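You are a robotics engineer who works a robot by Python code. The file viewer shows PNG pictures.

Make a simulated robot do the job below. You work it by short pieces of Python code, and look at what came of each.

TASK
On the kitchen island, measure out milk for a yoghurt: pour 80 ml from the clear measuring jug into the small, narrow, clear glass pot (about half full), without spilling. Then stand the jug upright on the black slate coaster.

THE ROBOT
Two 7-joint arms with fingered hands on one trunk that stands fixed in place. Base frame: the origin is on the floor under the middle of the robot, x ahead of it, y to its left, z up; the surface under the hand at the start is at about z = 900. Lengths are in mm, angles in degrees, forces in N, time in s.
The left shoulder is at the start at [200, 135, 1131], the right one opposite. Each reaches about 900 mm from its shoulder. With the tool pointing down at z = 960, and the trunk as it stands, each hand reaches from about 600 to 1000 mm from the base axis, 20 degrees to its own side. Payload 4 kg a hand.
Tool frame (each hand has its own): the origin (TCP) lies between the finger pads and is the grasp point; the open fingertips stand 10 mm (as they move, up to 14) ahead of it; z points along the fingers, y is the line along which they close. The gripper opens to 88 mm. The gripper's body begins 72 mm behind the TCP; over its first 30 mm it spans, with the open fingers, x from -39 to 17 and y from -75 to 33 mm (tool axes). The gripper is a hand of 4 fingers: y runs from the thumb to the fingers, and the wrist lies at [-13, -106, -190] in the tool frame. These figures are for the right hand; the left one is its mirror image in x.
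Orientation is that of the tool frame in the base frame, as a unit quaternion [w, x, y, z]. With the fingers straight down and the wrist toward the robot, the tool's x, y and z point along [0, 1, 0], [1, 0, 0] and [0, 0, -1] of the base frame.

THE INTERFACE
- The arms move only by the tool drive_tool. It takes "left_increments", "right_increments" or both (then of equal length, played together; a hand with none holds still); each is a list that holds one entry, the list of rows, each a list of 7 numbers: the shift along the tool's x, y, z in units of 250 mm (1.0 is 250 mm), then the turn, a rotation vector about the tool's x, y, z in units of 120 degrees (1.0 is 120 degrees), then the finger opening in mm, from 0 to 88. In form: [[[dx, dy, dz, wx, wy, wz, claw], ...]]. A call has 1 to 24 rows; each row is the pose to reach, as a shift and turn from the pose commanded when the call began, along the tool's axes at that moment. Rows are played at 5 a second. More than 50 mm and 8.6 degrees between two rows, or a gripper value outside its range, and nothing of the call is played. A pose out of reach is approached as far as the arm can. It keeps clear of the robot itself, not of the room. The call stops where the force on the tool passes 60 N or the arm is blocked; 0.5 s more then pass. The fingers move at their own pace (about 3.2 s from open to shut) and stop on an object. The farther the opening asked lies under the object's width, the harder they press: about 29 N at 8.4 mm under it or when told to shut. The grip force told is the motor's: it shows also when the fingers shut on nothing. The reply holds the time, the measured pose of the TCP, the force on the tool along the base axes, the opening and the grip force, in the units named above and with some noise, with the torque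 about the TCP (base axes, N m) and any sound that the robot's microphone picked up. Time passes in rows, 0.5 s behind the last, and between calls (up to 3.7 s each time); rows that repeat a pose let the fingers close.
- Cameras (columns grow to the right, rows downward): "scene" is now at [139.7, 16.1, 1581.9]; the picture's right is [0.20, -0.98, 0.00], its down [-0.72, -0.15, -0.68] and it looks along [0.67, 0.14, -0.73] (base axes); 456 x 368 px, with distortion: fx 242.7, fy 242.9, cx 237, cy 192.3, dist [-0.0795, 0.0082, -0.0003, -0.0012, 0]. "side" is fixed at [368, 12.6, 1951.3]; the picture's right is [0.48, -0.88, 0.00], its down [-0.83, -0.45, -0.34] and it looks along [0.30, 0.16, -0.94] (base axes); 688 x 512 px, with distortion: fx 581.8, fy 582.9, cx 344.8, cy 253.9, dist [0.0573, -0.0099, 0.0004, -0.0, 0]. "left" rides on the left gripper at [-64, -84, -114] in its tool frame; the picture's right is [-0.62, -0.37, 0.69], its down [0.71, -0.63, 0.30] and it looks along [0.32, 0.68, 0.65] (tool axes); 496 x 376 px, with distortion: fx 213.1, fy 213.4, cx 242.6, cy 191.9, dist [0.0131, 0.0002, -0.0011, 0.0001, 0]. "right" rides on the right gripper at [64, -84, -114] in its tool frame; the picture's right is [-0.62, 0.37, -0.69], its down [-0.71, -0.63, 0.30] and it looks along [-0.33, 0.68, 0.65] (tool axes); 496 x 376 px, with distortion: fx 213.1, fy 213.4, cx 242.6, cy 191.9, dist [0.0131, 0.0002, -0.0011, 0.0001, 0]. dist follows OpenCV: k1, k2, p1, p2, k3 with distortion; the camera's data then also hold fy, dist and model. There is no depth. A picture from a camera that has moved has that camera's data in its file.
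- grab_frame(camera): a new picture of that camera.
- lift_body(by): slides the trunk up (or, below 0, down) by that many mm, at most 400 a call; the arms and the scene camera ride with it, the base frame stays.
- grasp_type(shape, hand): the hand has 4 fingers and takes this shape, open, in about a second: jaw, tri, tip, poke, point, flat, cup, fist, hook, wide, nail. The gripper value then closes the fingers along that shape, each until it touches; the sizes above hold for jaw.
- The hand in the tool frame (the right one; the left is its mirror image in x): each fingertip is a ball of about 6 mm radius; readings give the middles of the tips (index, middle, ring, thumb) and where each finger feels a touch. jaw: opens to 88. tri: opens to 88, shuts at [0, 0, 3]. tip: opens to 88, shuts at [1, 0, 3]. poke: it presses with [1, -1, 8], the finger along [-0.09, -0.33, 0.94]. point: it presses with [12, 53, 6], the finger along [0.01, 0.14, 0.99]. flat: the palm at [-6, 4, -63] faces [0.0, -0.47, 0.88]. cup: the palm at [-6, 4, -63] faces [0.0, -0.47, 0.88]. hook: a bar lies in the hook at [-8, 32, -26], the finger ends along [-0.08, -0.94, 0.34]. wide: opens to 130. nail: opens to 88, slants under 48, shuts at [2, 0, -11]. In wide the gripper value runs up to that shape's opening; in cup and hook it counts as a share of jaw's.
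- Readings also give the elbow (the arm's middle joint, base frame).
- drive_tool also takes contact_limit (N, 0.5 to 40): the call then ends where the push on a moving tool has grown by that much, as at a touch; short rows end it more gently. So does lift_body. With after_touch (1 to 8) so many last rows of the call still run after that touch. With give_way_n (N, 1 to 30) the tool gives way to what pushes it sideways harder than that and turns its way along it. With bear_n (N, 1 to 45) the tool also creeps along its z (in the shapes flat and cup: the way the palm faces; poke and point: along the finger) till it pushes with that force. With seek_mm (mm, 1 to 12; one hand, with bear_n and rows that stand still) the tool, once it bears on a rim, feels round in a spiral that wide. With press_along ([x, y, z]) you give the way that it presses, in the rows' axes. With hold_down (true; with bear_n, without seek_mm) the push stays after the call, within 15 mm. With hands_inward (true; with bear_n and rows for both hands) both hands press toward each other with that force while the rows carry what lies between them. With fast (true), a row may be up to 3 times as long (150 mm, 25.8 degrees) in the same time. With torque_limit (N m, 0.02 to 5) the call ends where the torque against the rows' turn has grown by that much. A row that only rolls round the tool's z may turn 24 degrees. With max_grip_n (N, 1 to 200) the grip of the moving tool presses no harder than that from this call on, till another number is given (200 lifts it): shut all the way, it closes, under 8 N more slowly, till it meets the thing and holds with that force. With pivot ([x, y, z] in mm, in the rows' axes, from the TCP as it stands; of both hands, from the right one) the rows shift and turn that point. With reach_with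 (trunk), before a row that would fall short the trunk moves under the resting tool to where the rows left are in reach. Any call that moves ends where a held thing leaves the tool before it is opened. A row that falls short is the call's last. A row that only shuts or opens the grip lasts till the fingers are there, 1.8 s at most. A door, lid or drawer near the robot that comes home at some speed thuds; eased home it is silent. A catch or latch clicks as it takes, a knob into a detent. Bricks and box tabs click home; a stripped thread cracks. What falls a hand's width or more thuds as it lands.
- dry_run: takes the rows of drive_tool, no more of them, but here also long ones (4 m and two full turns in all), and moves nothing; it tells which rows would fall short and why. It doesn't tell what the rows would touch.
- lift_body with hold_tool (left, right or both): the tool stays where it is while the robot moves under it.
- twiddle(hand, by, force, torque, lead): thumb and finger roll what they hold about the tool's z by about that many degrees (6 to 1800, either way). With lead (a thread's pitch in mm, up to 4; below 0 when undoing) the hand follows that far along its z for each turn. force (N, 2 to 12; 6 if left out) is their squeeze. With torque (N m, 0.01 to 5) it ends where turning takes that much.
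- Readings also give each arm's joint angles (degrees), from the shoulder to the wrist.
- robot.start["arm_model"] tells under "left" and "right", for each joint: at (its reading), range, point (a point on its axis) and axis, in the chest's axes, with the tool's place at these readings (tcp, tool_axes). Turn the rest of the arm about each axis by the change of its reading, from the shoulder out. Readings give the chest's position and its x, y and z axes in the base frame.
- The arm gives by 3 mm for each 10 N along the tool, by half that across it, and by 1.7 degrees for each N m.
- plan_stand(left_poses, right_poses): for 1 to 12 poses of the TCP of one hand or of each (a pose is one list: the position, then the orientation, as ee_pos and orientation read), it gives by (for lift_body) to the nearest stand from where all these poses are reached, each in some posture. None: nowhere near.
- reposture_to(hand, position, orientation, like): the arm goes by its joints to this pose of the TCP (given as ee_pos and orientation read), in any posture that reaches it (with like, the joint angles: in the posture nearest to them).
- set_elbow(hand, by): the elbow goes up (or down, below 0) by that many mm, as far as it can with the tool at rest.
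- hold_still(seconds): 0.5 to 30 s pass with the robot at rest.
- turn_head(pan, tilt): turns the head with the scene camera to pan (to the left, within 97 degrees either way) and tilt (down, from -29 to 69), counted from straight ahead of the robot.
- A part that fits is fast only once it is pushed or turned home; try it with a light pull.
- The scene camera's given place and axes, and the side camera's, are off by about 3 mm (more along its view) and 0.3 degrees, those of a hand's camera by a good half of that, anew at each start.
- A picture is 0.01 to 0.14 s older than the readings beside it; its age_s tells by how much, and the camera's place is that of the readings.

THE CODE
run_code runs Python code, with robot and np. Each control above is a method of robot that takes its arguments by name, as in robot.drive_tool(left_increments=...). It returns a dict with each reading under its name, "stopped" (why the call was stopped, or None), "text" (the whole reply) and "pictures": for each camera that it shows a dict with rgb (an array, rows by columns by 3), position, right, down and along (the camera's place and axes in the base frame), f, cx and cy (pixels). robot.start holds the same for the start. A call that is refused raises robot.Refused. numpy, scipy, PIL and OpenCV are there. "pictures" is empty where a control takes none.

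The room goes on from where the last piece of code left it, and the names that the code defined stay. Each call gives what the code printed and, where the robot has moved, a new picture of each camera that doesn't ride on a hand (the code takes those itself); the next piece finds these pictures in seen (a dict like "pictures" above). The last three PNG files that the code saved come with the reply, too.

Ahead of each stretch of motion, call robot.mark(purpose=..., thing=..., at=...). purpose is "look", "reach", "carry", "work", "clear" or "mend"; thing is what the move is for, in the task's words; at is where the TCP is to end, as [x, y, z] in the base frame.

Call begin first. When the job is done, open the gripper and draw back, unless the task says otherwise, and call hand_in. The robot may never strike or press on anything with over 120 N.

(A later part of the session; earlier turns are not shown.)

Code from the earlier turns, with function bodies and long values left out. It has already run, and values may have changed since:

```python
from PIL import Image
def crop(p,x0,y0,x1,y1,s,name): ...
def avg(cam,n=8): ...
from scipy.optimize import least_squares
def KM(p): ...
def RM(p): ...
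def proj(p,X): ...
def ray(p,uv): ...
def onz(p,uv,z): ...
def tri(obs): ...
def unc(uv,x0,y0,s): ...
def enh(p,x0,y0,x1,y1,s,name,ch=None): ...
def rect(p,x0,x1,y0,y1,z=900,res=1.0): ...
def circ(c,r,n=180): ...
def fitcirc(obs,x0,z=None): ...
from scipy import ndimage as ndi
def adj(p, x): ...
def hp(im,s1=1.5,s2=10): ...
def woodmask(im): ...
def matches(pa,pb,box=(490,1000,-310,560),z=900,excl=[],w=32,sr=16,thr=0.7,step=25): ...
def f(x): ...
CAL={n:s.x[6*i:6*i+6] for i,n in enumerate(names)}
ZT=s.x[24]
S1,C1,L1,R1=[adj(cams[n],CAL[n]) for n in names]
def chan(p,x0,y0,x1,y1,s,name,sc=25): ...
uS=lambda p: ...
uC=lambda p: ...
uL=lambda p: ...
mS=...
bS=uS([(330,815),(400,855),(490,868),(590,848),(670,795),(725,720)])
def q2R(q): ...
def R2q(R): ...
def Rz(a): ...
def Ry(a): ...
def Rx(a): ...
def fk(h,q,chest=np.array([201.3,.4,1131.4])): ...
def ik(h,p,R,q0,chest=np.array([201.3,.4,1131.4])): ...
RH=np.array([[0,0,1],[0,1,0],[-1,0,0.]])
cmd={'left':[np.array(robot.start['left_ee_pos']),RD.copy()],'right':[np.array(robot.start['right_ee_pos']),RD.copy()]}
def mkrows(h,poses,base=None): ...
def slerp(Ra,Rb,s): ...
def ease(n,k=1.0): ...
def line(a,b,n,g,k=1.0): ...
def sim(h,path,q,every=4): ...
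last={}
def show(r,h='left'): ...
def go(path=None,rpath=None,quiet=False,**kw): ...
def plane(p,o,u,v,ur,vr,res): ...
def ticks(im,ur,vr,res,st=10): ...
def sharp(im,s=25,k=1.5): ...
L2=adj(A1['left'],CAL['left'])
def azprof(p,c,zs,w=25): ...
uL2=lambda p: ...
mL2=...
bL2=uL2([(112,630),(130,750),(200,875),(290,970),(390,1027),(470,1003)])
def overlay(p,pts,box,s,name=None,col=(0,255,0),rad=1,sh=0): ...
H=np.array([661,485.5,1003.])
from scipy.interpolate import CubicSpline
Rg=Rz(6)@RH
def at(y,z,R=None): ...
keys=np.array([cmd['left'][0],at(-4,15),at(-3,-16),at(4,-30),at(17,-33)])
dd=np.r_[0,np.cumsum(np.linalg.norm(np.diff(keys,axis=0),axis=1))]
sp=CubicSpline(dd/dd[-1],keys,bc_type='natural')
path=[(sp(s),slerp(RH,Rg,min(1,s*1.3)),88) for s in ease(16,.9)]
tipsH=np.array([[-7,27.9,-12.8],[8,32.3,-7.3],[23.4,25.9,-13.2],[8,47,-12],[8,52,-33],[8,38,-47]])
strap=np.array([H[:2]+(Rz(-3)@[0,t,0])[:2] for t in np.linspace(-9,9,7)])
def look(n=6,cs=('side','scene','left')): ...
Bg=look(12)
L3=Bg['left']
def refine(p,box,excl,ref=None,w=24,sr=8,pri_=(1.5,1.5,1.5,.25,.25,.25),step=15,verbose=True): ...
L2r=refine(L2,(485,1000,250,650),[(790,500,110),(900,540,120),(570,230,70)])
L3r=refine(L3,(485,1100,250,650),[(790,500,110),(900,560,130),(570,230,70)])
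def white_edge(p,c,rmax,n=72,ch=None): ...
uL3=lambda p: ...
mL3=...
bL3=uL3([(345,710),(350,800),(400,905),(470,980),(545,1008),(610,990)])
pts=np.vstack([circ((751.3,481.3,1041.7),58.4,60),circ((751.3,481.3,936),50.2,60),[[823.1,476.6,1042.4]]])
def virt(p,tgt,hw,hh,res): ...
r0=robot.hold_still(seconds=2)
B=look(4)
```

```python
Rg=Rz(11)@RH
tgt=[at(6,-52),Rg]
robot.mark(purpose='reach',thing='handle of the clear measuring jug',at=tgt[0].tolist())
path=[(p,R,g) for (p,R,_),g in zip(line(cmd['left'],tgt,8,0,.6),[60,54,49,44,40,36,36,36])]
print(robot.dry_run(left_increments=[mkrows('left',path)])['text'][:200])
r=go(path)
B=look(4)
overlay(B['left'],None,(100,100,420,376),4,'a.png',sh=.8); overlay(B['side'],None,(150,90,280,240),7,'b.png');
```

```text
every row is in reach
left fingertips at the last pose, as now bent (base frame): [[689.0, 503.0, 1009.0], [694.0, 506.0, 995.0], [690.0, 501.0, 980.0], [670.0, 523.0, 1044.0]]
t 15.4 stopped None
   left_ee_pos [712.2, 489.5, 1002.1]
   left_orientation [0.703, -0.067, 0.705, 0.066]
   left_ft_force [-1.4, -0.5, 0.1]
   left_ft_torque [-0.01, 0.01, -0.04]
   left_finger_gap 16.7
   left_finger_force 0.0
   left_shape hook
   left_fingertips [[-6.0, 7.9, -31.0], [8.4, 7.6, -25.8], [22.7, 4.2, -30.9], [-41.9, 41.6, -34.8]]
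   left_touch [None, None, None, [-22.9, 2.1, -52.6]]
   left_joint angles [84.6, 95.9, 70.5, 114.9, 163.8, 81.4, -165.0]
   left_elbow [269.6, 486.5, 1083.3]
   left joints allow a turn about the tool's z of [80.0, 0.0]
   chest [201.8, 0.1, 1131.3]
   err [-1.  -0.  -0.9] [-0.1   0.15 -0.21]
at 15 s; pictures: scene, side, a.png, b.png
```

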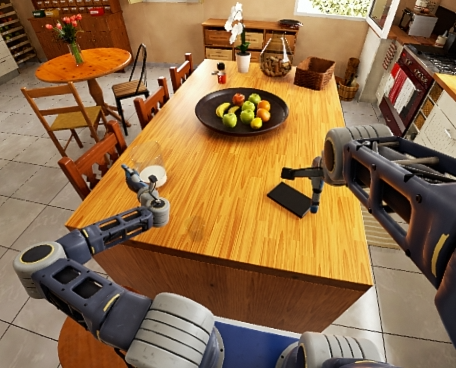

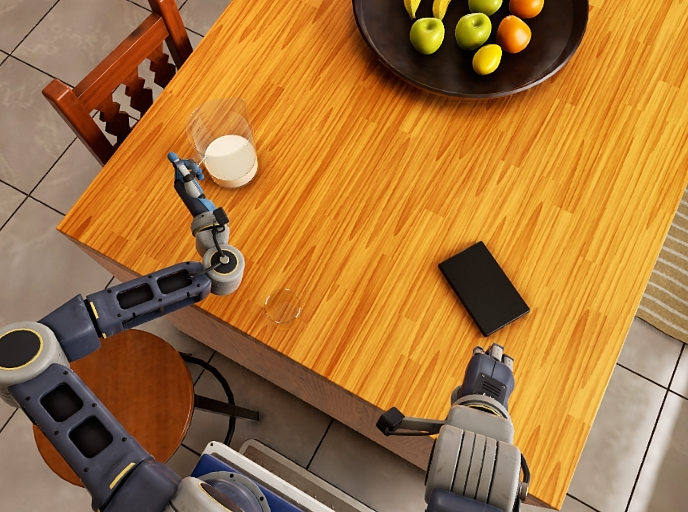

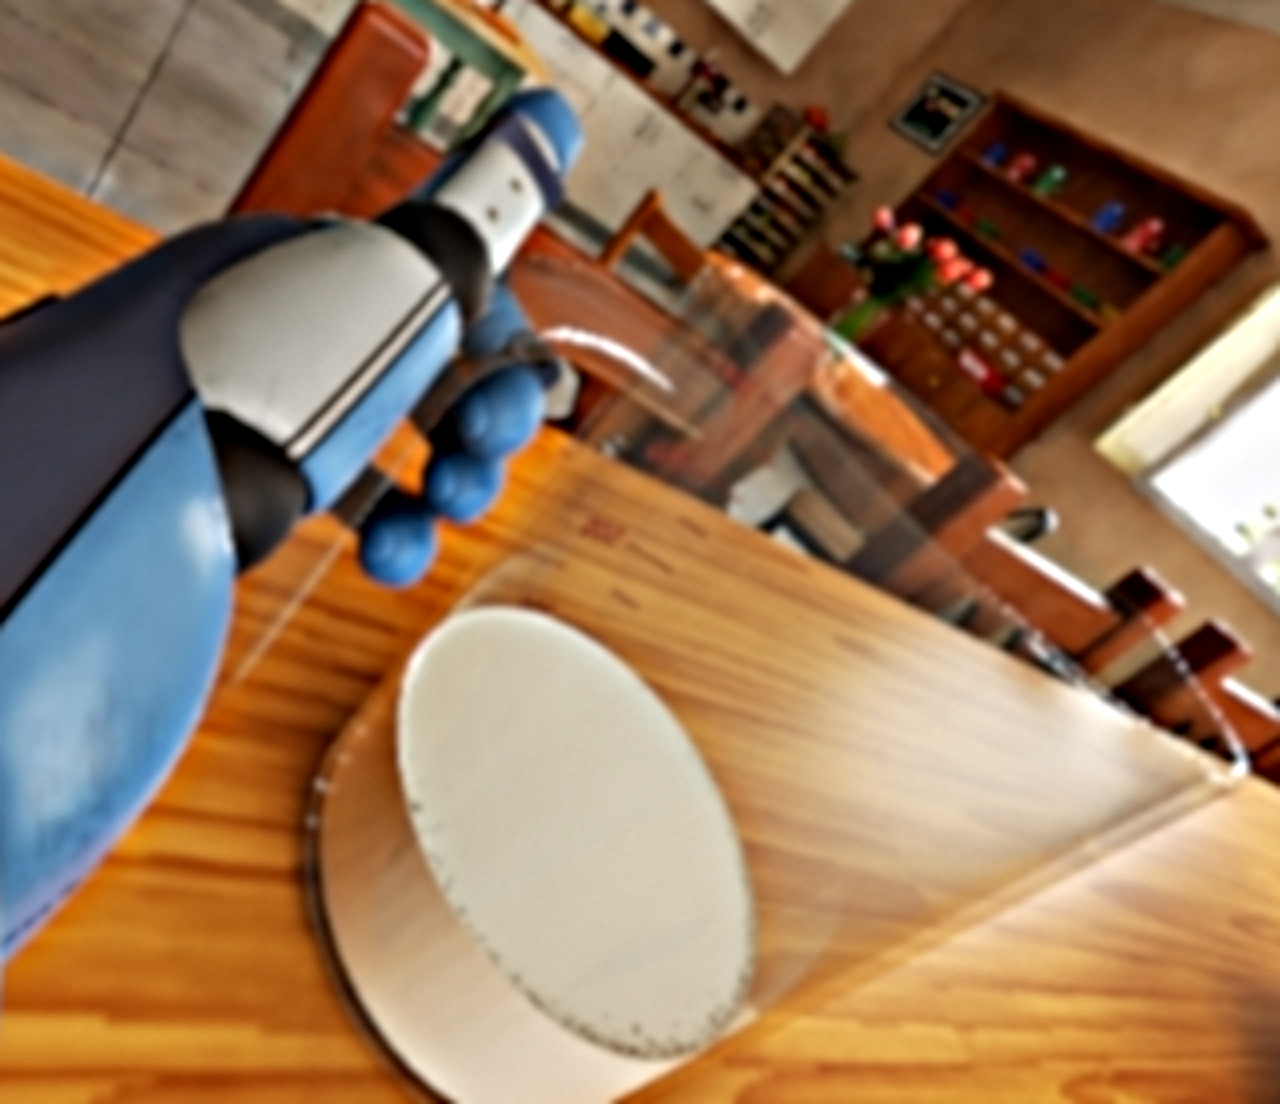

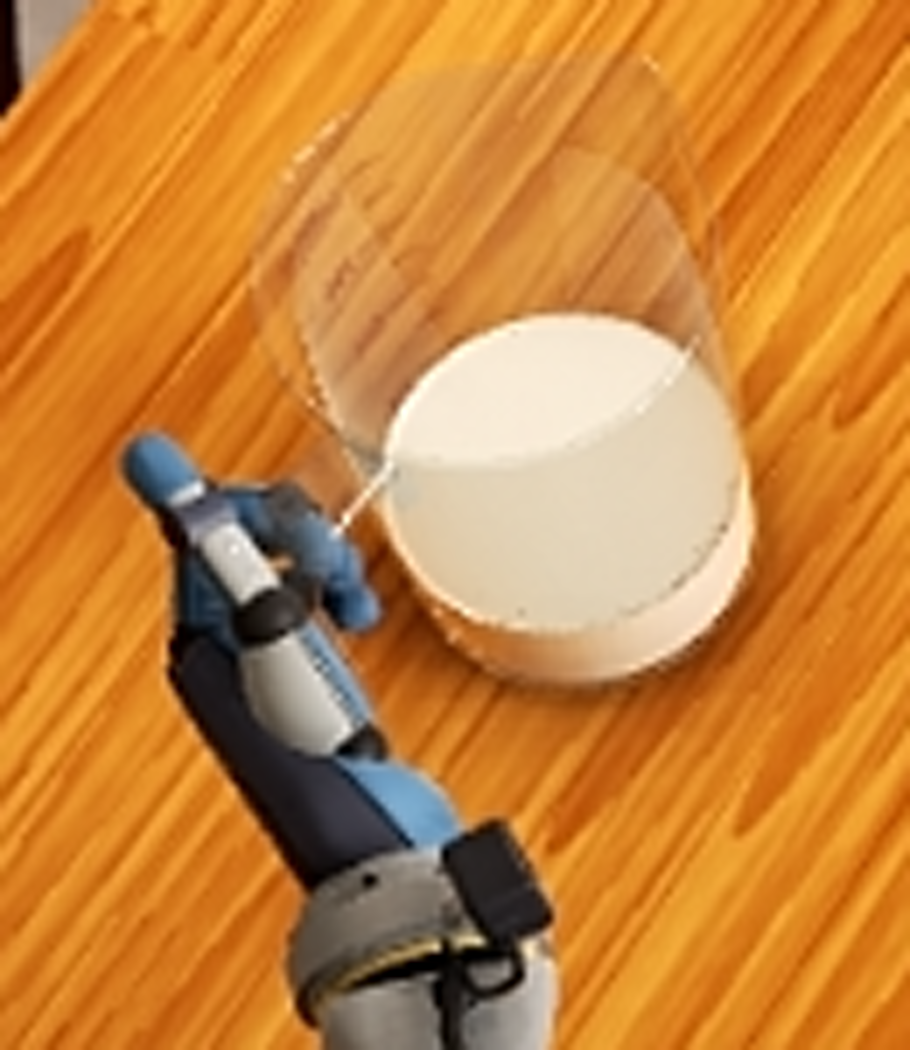

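```python
robot.mark(purpose='reach',thing='handle of the clear measuring jug',at=cmd['left'][0].tolist())
p,R=cmd['left']
r=go([(p,R,g) for g in [28,20,12,0,0,0]])
B=look(4)
overlay(B['left'],None,(100,100,420,376),4,'a.png',sh=.8); overlay(B['side'],None,(150,90,280,240),7,'b.png');
```

```text
t 17.8 stopped None
   left_ee_pos [713.4, 488.6, 1002.4]
   left_orientation [0.704, -0.066, 0.704, 0.068]
   left_ft_force [1.1, -0.9, 1.4]
   left_mean force [-0.56, 0.18, 0.7]
   left_ft_torque [0.03, -0.25, -0.01]
   left_finger_gap 4.8
   left_finger_force 23.4
   left_shape hook
   left_fingertips [[-5.8, 3.0, -41.5], [7.4, 3.4, -41.3], [22.9, 1.6, -40.1], [-41.9, 40.7, -36.1]]
   left_touch [[-5.7, 3.2, -45.3], [9.2, 5.0, -45.1], [22.6, 2.2, -45.1], [-23.9, 1.8, -52.5]]
   left_joint angles [84.4, 96.0, 70.5, 114.7, 163.5, 81.3, -164.8]
   left_elbow [269.9, 487.7, 1081.6]
   right_mean force [0.06, 0.13, -0.06]
   left joints allow a turn about the tool's z of [80.0, 0.0]
   chest [201.9, 0.1, 1131.1]
   err [ 0.2 -0.9 -0.6] [ 0.16  0.02 -0.13]
at 18 s; pictures: scene, side, a.png, b.png
```

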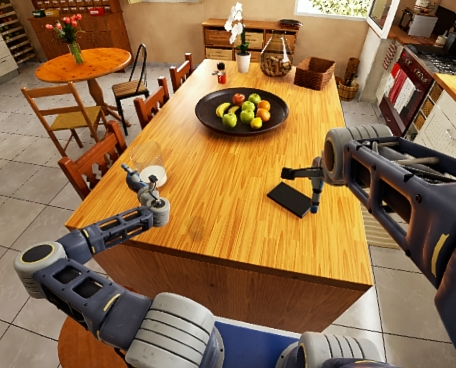

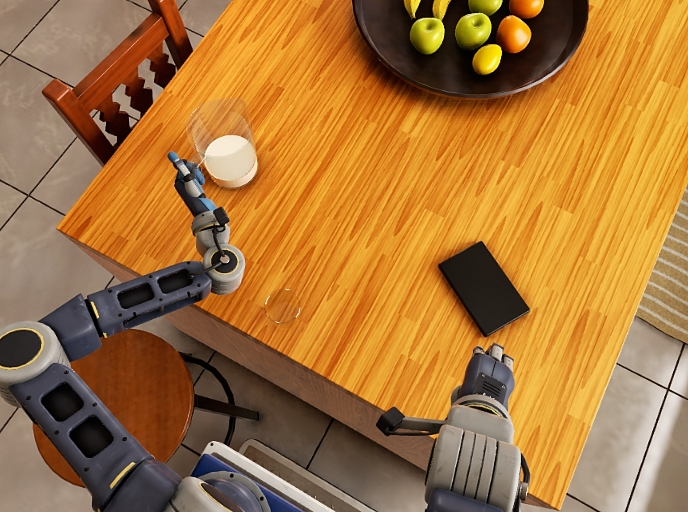

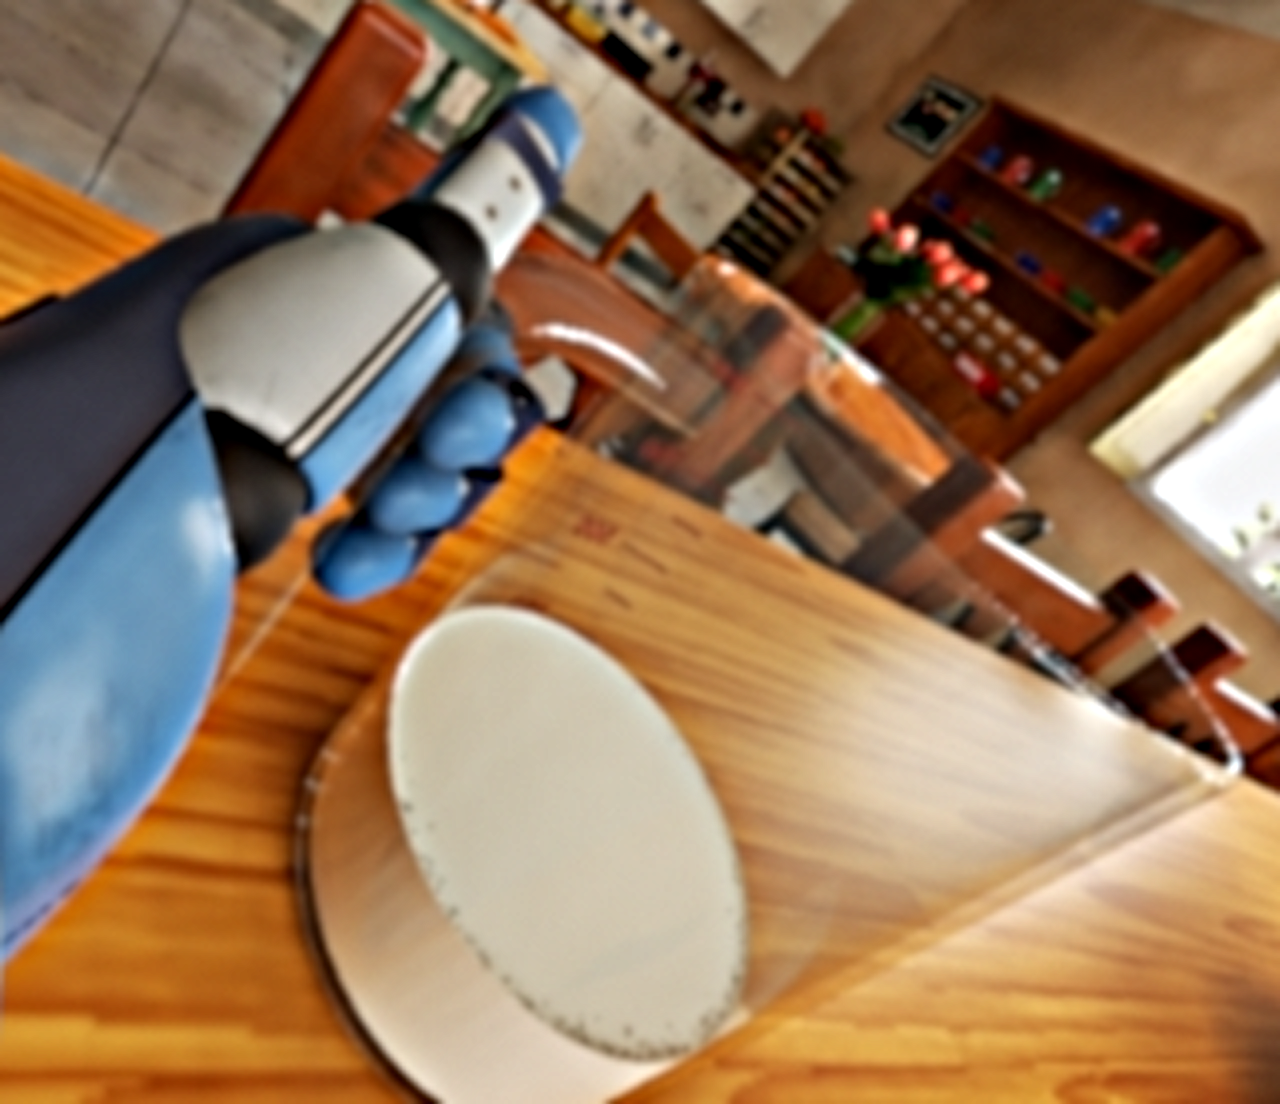

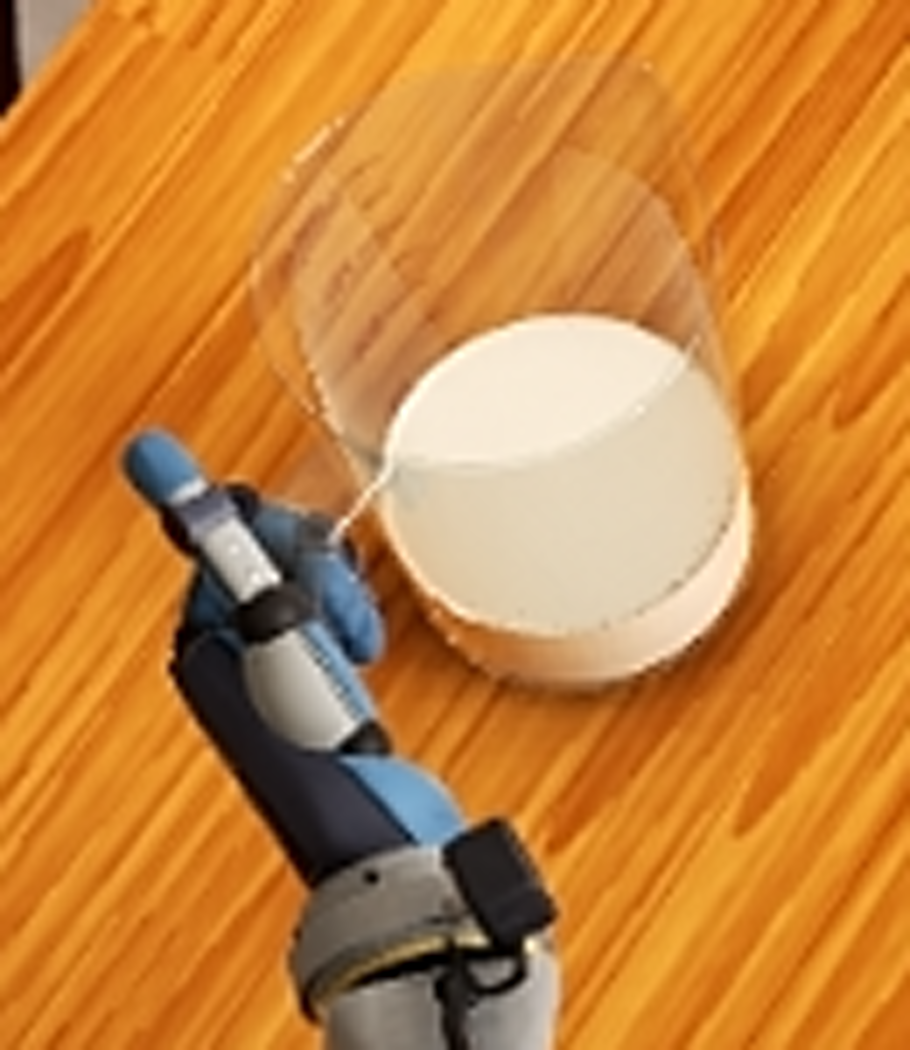

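```python
Bt=look(8); rt=last['r']
p,R=cmd['left']
tgt=[p+[0,0,32],R]
robot.mark(purpose='carry',thing='clear measuring jug',at=tgt[0].tolist())
r=go(line(cmd['left'],tgt,8,0,.8)+[(tgt[0],R,0)]*4)
B=look(6)
overlay(B['left'],None,(100,100,420,376),4,'a.png',sh=.8); overlay(B['side'],None,(140,80,270,230),7,'b.png');overlay(B['scene'],None,(110,125,190,225),10,'c.png');
```

```text
t 20.8 stopped None
   left_ee_pos [711.7, 490.6, 1032.2]
   left_orientation [0.708, -0.065, 0.7, 0.072]
   left_ft_force [1.4, 0.5, -1.5]
   left_mean force [0.56, 0.73, -1.75]
   left_ft_torque [0.1, -0.21, 0.04]
   left_finger_gap 0.0
   left_finger_force 28.5
   left_shape hook
   left_fingertips [[-6.0, 0.3, -48.6], [8.5, 1.0, -48.5], [22.8, -1.7, -52.4], [-42.6, 39.8, -36.1]]
   left_touch [[-6.6, 2.2, -51.3], [5.7, -1.2, -54.7], [21.0, -1.8, -57.7], [-23.0, 1.3, -54.0]]
   left_joint angles [86.5, 99.0, 77.2, 116.7, 163.9, 80.3, -172.6]
   left_elbow [257.0, 487.4, 1067.0]
   right_mean force [-0.07, 0.05, -0.03]
   left joints allow a turn about the tool's z of [90.0, 0.0]
   chest [201.6, -0.3, 1130.8]
   err [-1.5  1.1 -2.8] [ 0.63 -0.59  0.11]
at 21 s; pictures: scene, side, a.png, b.png, c.png
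```

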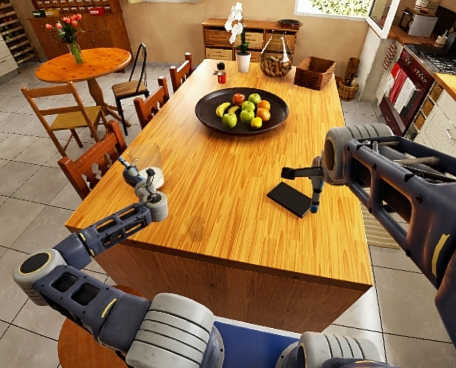

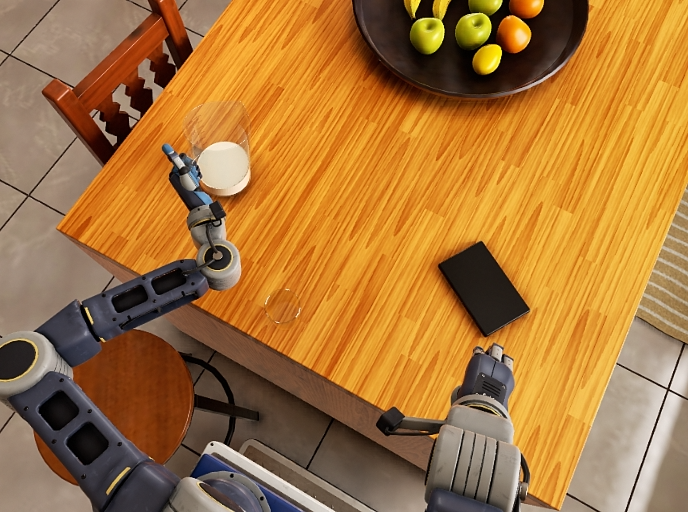

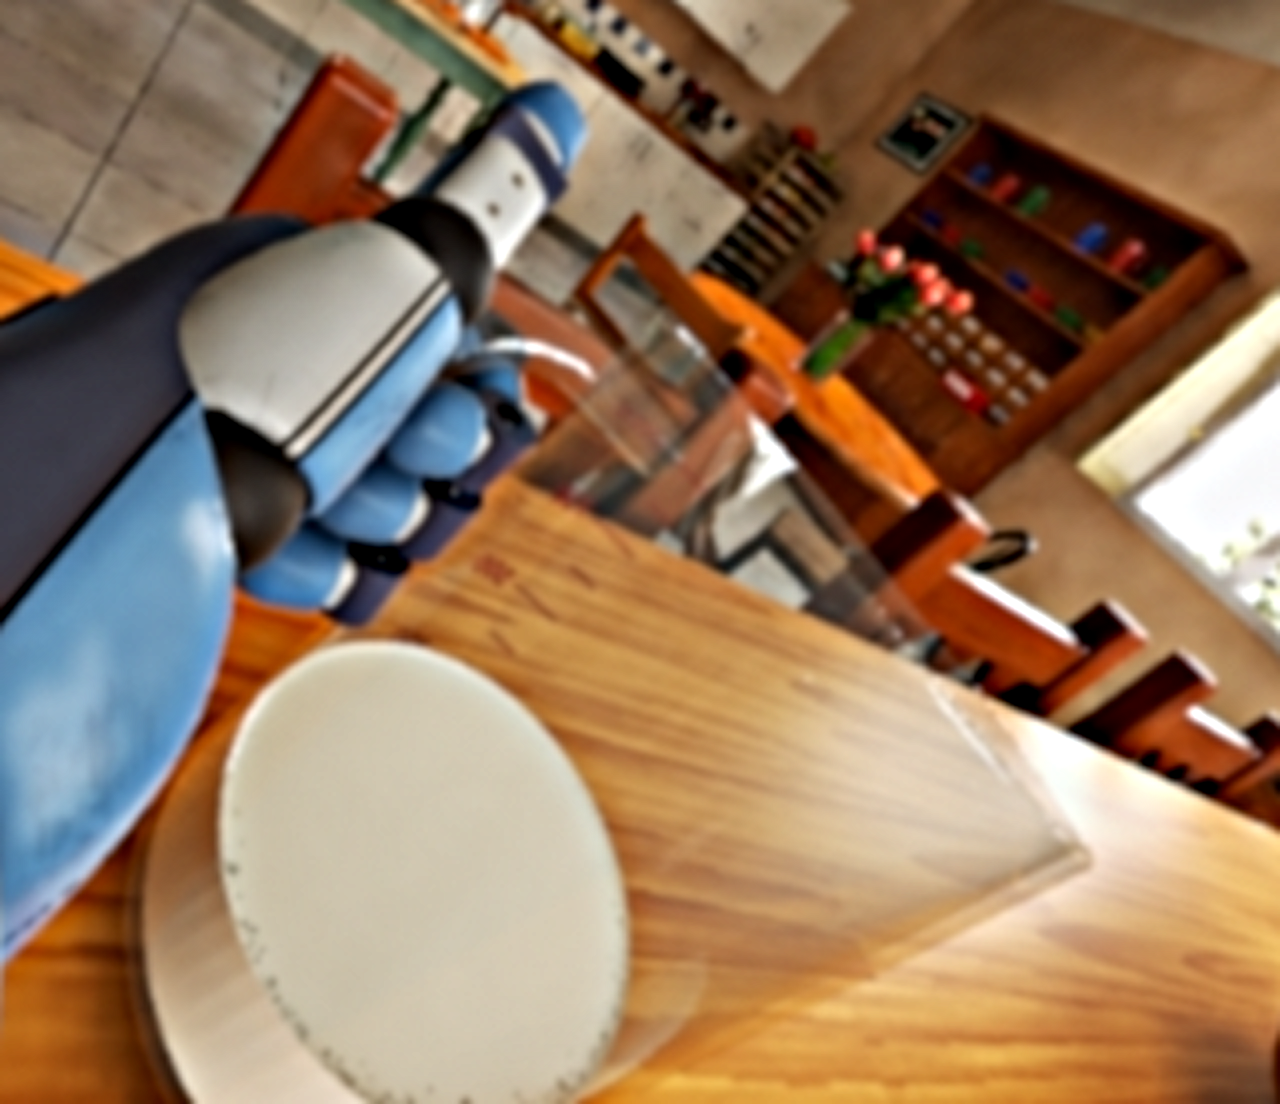

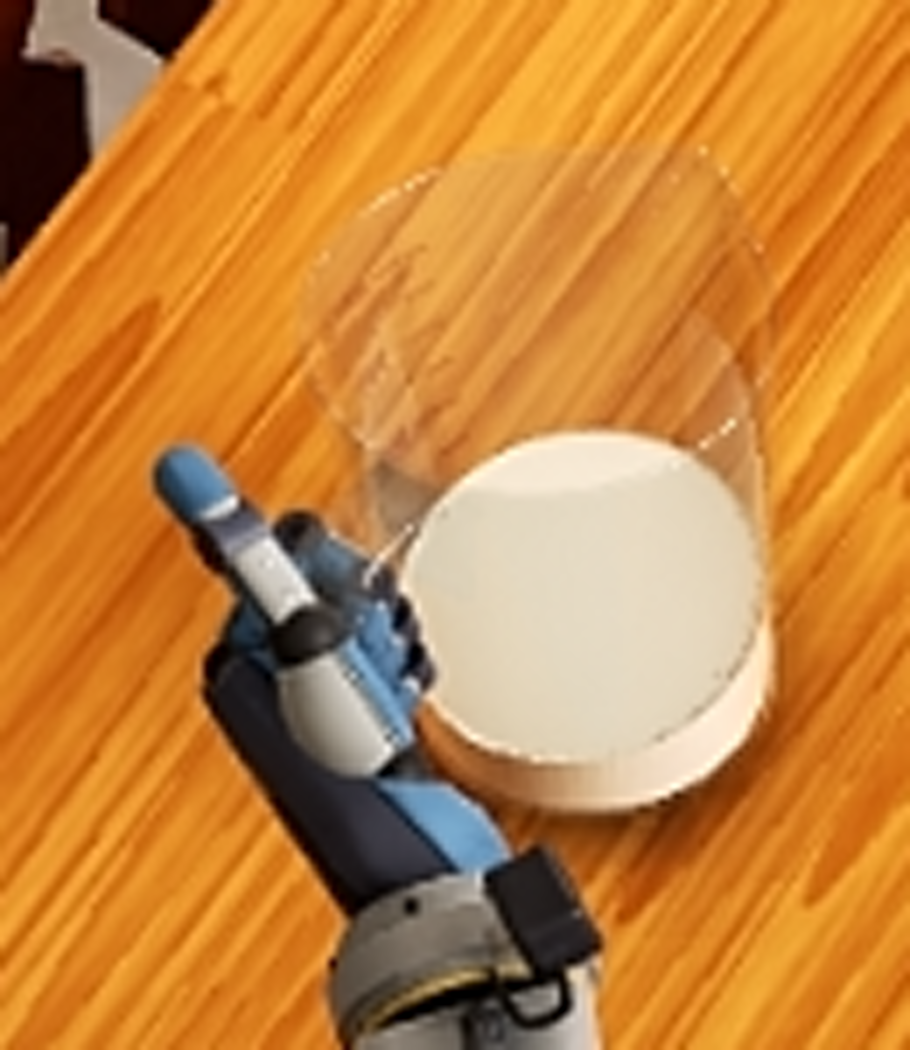

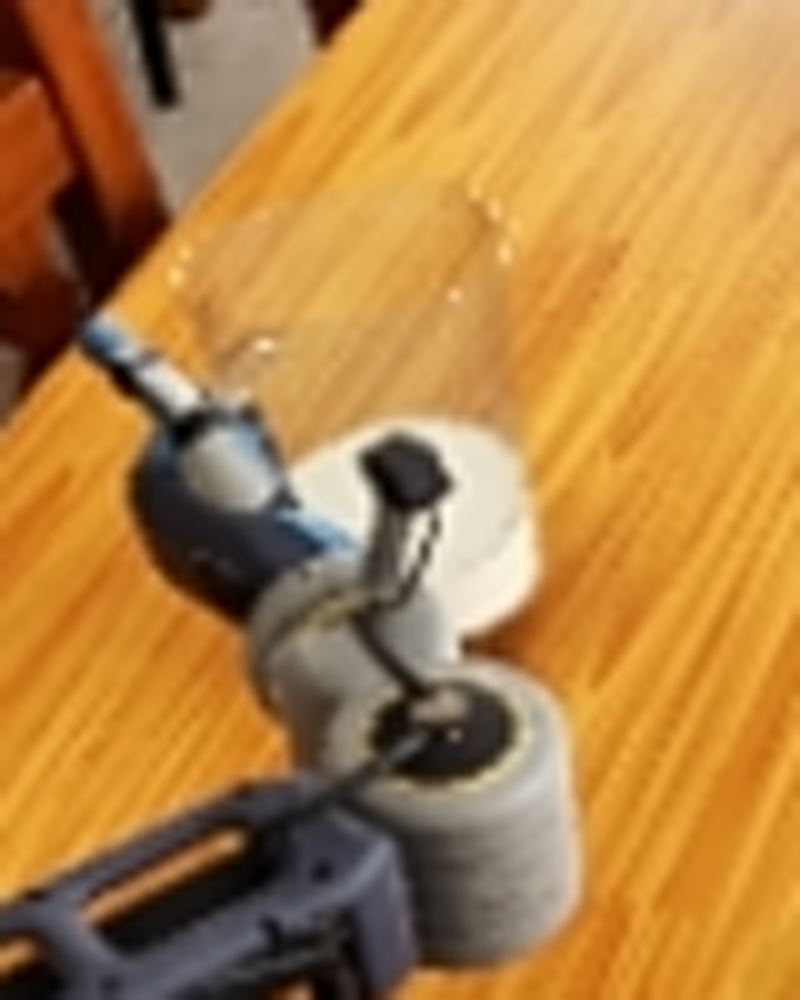

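```python
def about(pose,c,Rw,d=(0,0,0)): return [np.array(c)+Rw@(pose[0]-np.array(c))+np.array(d,float),Rw@pose[1]]
p0=[cmd['left'][0].copy(),cmd['left'][1].copy()]
path=[tuple(about(p0,(760,482,1000),Rz(-14*s),(0,0,30*s)))+(0,) for s in ease(9,.8)]
path+= [path[-1]]*5
d=robot.dry_run(left_increments=[mkrows('left',path)]); print(d['text'][:300])
sim('left',path,np.array(last['r']['left_joint angles']),3)
robot.mark(purpose='carry',thing='clear measuring jug',at=path[-1][0].tolist())
r=go(path)
B=look(8)
overlay(B['left'],None,(100,100,420,376),4,'a.png',sh=.8); overlay(B['side'],None,(140,80,270,230),7,'b.png');overlay(B['scene'],None,(110,125,190,225),10,'c.png');
```

```text
left hand would fall short: row 3, 4, 5, 6, 7, 8, 9, 10, 11, 12, 13, 14 (row 3: joint 5, 7 at its end (1 is at the shoulder); short by 6.0 mm and 2.0 degrees; another posture of the arm reaches the last pose; with reach_with the robot looks for a place from which the rows are in reach)
left fingerti
2 [ 714.  493. 1043.] q [  88.   98.   77.  116.  163.   74. -171.] e9.3 elb [ 246.  490. 1073.] wr [ 538.  365. 1021.]
5 [ 715.  498. 1057.] q [  92.   97.   78.  116.  163.   63. -171.] e10.3 elb [ 225.  493. 1080.] wr [ 526.  390. 1033.]
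8 [ 716.  501. 1065.] q [  89.   81.   68.  115.  163.   61. -151.] e8.7 elb [ 238.  493. 1175.] wr [ 519.  409. 1044.]
11 [ 716.  501. 1065.] q [  89.   81.   67.  115.  163.   61. -151.] e8.7 elb [ 238.  493. 1176.] wr [ 519.  409. 1044.]
13 [ 716.  501. 1065.] q [  89.   81.   67.  115.  163.   61. -151.] e8.7 elb [ 238.  493. 1176.] wr [ 519.  409. 1044.]
t 22.0 stopped None
   left_ee_pos [712.1, 494.1, 1039.5]
   left_orientation [0.709, -0.041, 0.703, 0.047]
   left_ft_force [0.5, 0.4, -3.2]
   left_ft_torque [0.11, -0.02, 0.02]
   left_finger_gap 0.0
   left_finger_force 28.9
   left_shape hook
   left_fingertips [[-6.7, -1.0, -48.3], [8.6, -0.2, -52.1], [22.5, -3.6, -57.4], [-42.6, 39.8, -36.1]]
   left_touch [[-7.5, 0.4, -50.2], [7.1, -0.9, -56.0], [21.2, -1.0, -60.3], [-21.0, -1.6, -56.2]]
   left_joint angles [88.8, 98.3, 77.8, 116.8, 164.2, 73.9, -172.6]
   left_elbow [239.6, 492.8, 1072.0]
   left hand out of reach, approached as far as the arm can row 4 (row 4: joint 5, 7 at its end (1 is at the shoulder); short by 8.0 mm and 2.0 degrees)
   left joints allow a turn about the tool's z of [90.0, 0.0]
   chest [202.0, 1.3, 1131.0]
   err [ -4.3  -6.5 -25.5] [ 0.47 -0.5  10.13]
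at 22 s; pictures: scene, side, a.png, b.png, c.png
```

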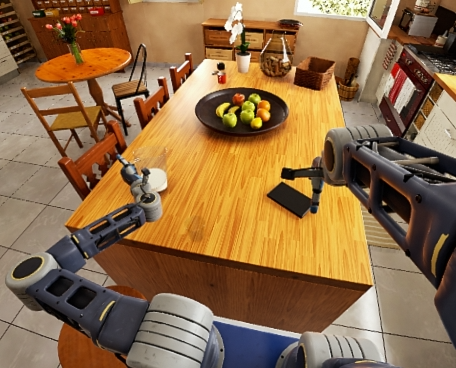

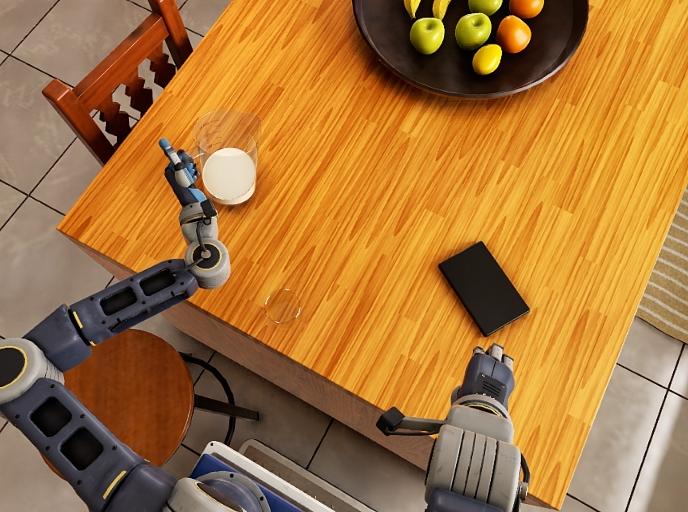

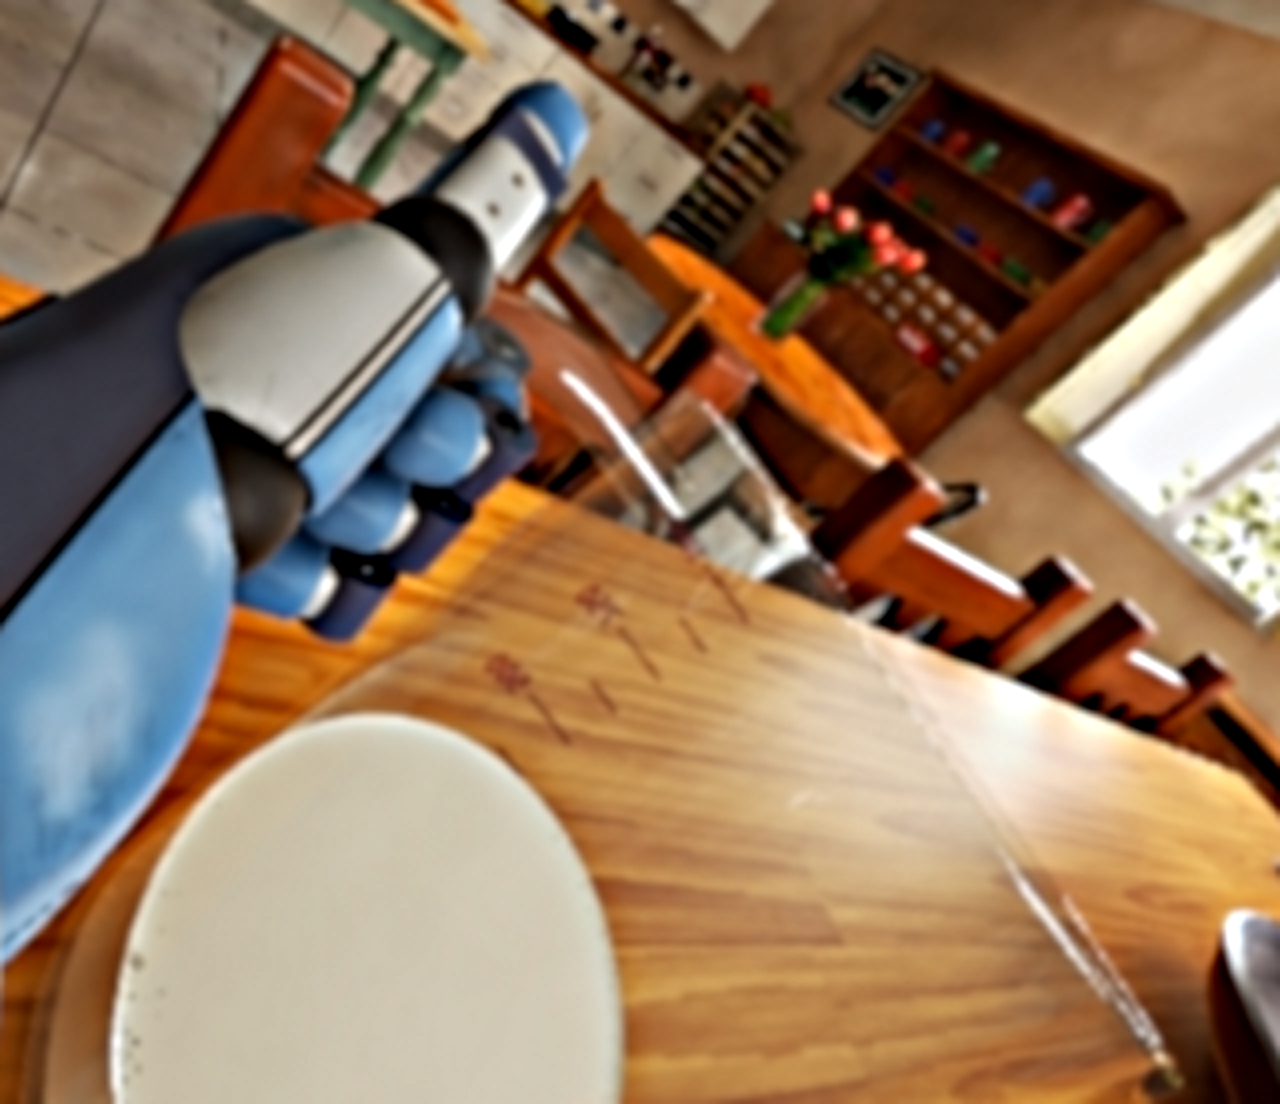

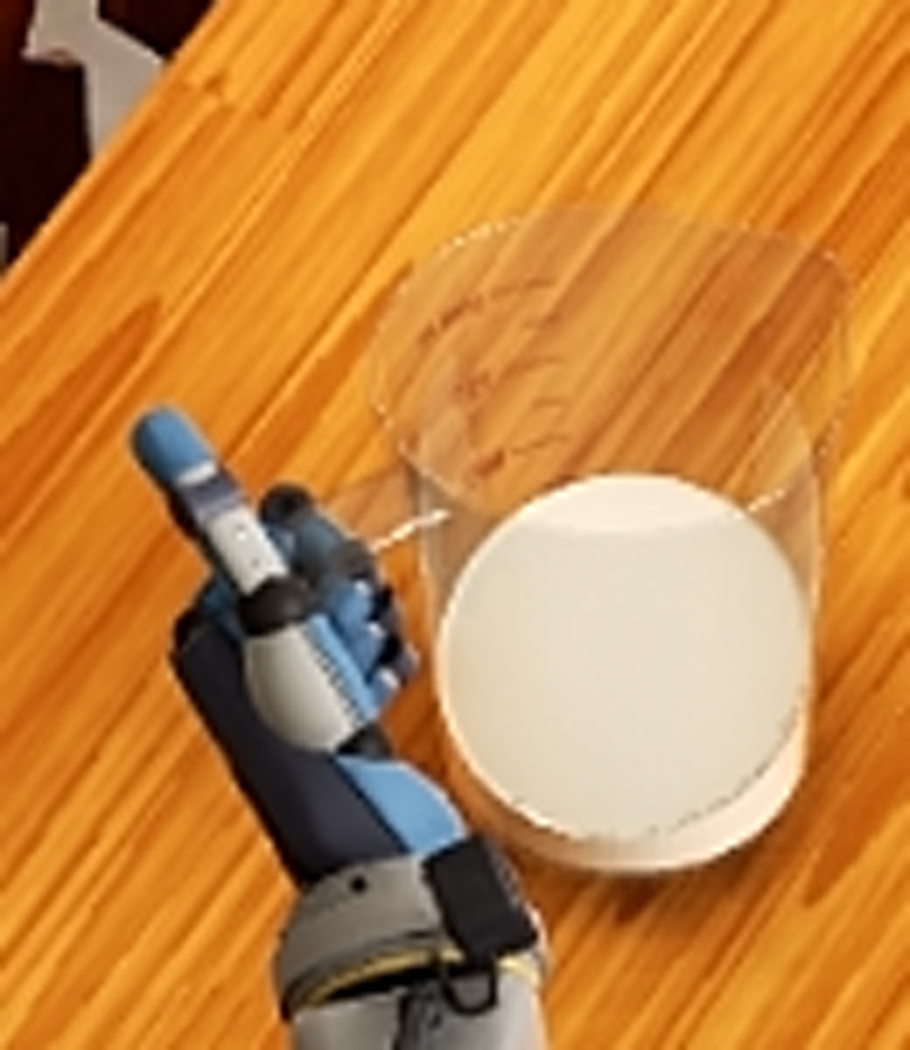

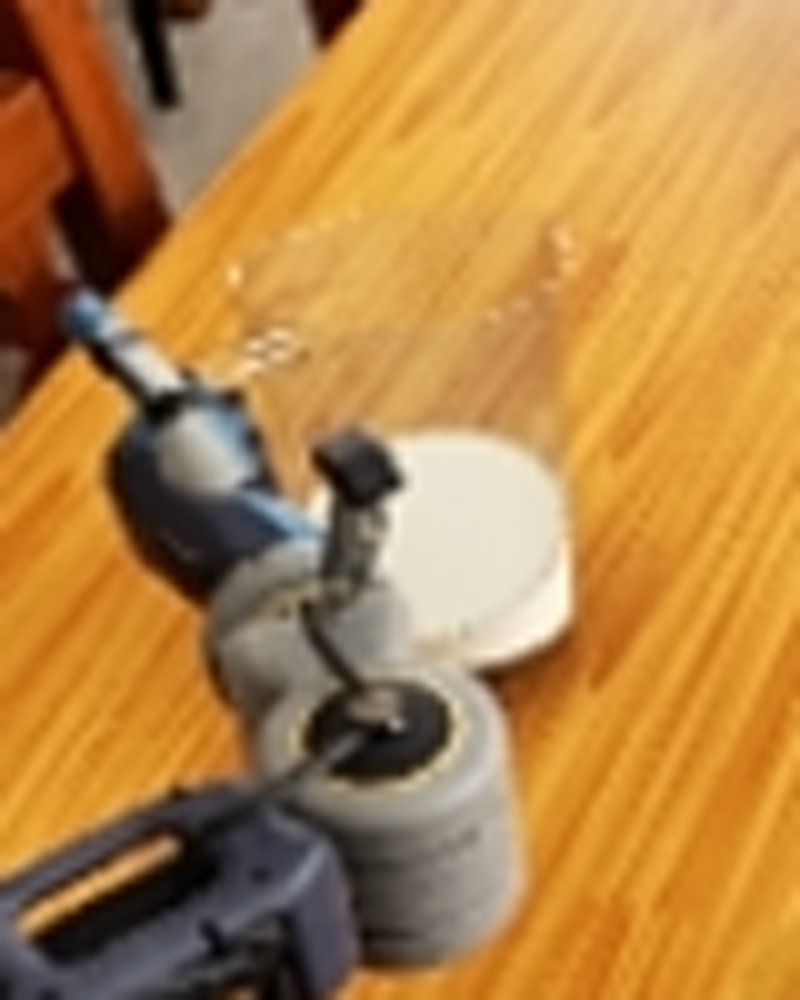

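```python
print(robot.dry_run(left_increments=[[[0,0,0,0,0,0,0]]])['text'])
r=last['r']; tp=np.array(r['left_ee_pos']); tR=q2R(r['left_orientation'])
print((tp+np.array(r['left_fingertips'])@tR.T).round(1))
print((path[3][0]+np.array(r['left_fingertips'])@path[3][1].T).round(1))
# rim outline from the first picture
J0=np.array([750.8,480.9,ZT]); RJ0=Rz(-3)
rimpx=uS([(185,155),(225,118),(270,92),(330,75),(400,70),(470,63),(540,57),(580,67),(612,110),(635,170),(660,250),(672,330),(665,400),(635,462),(575,520),(480,570),(380,595),(270,585),(160,520),(100,440),(83,320),(125,222)])
W=(onz(S1,rimpx,1041.7)-J0)@RJ0
print(np.c_[np.degrees(np.arctan2(W[:,1],W[:,0])),np.hypot(W[:,0],W[:,1])].round(1).tolist())
B=look(12)
overlay(B['left'],None,(200,160,440,376),5,'a.png',sh=1.2); overlay(B['side'],None,(180,100,275,215),9,'b.png',sh=.8);overlay(B['scene'],None,(125,135,180,200),15,'c.png',sh=.8);
```

```text
every row is in reach
left fingertips at the last pose, as now bent (base frame): [[663.0, 486.0, 1045.0], [661.0, 486.0, 1030.0], [656.0, 483.0, 1016.0], [671.0, 528.0, 1083.0]]
[[ 664.2  487.1 1045.8]
 [ 660.5  487.5 1030.4]
 [ 655.8  483.6 1016.5]
 [ 671.   528.7 1082.1]]
[[ 666.2  489.  1054.4]
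 [ 662.3  489.5 1039.1]
 [ 657.4  485.6 1025.2]
 [ 674.7  530.8 1090.3]]
[[76.8, 58.4], [66.0, 60.4], [56.2, 61.6], [44.6, 61.7], [31.5, 61.4], [19.1, 64.7], [8.2, 70.5], [1.5, 72.2], [-7.9, 67.9], [-20.1, 62.0], [-38.3, 58.2], [-56.7, 58.0], [-72.1, 59.2], [-86.5, 59.4], [-103.1, 58.2], [-124.0, 57.2], [-143.9, 57.8], [-165.3, 58.1], [168.1, 57.2], [146.0, 57.7], [118.5, 58.4], [95.4, 58.0]]
at 22 s; pictures: scene, side, a.png, b.png, c.png
```

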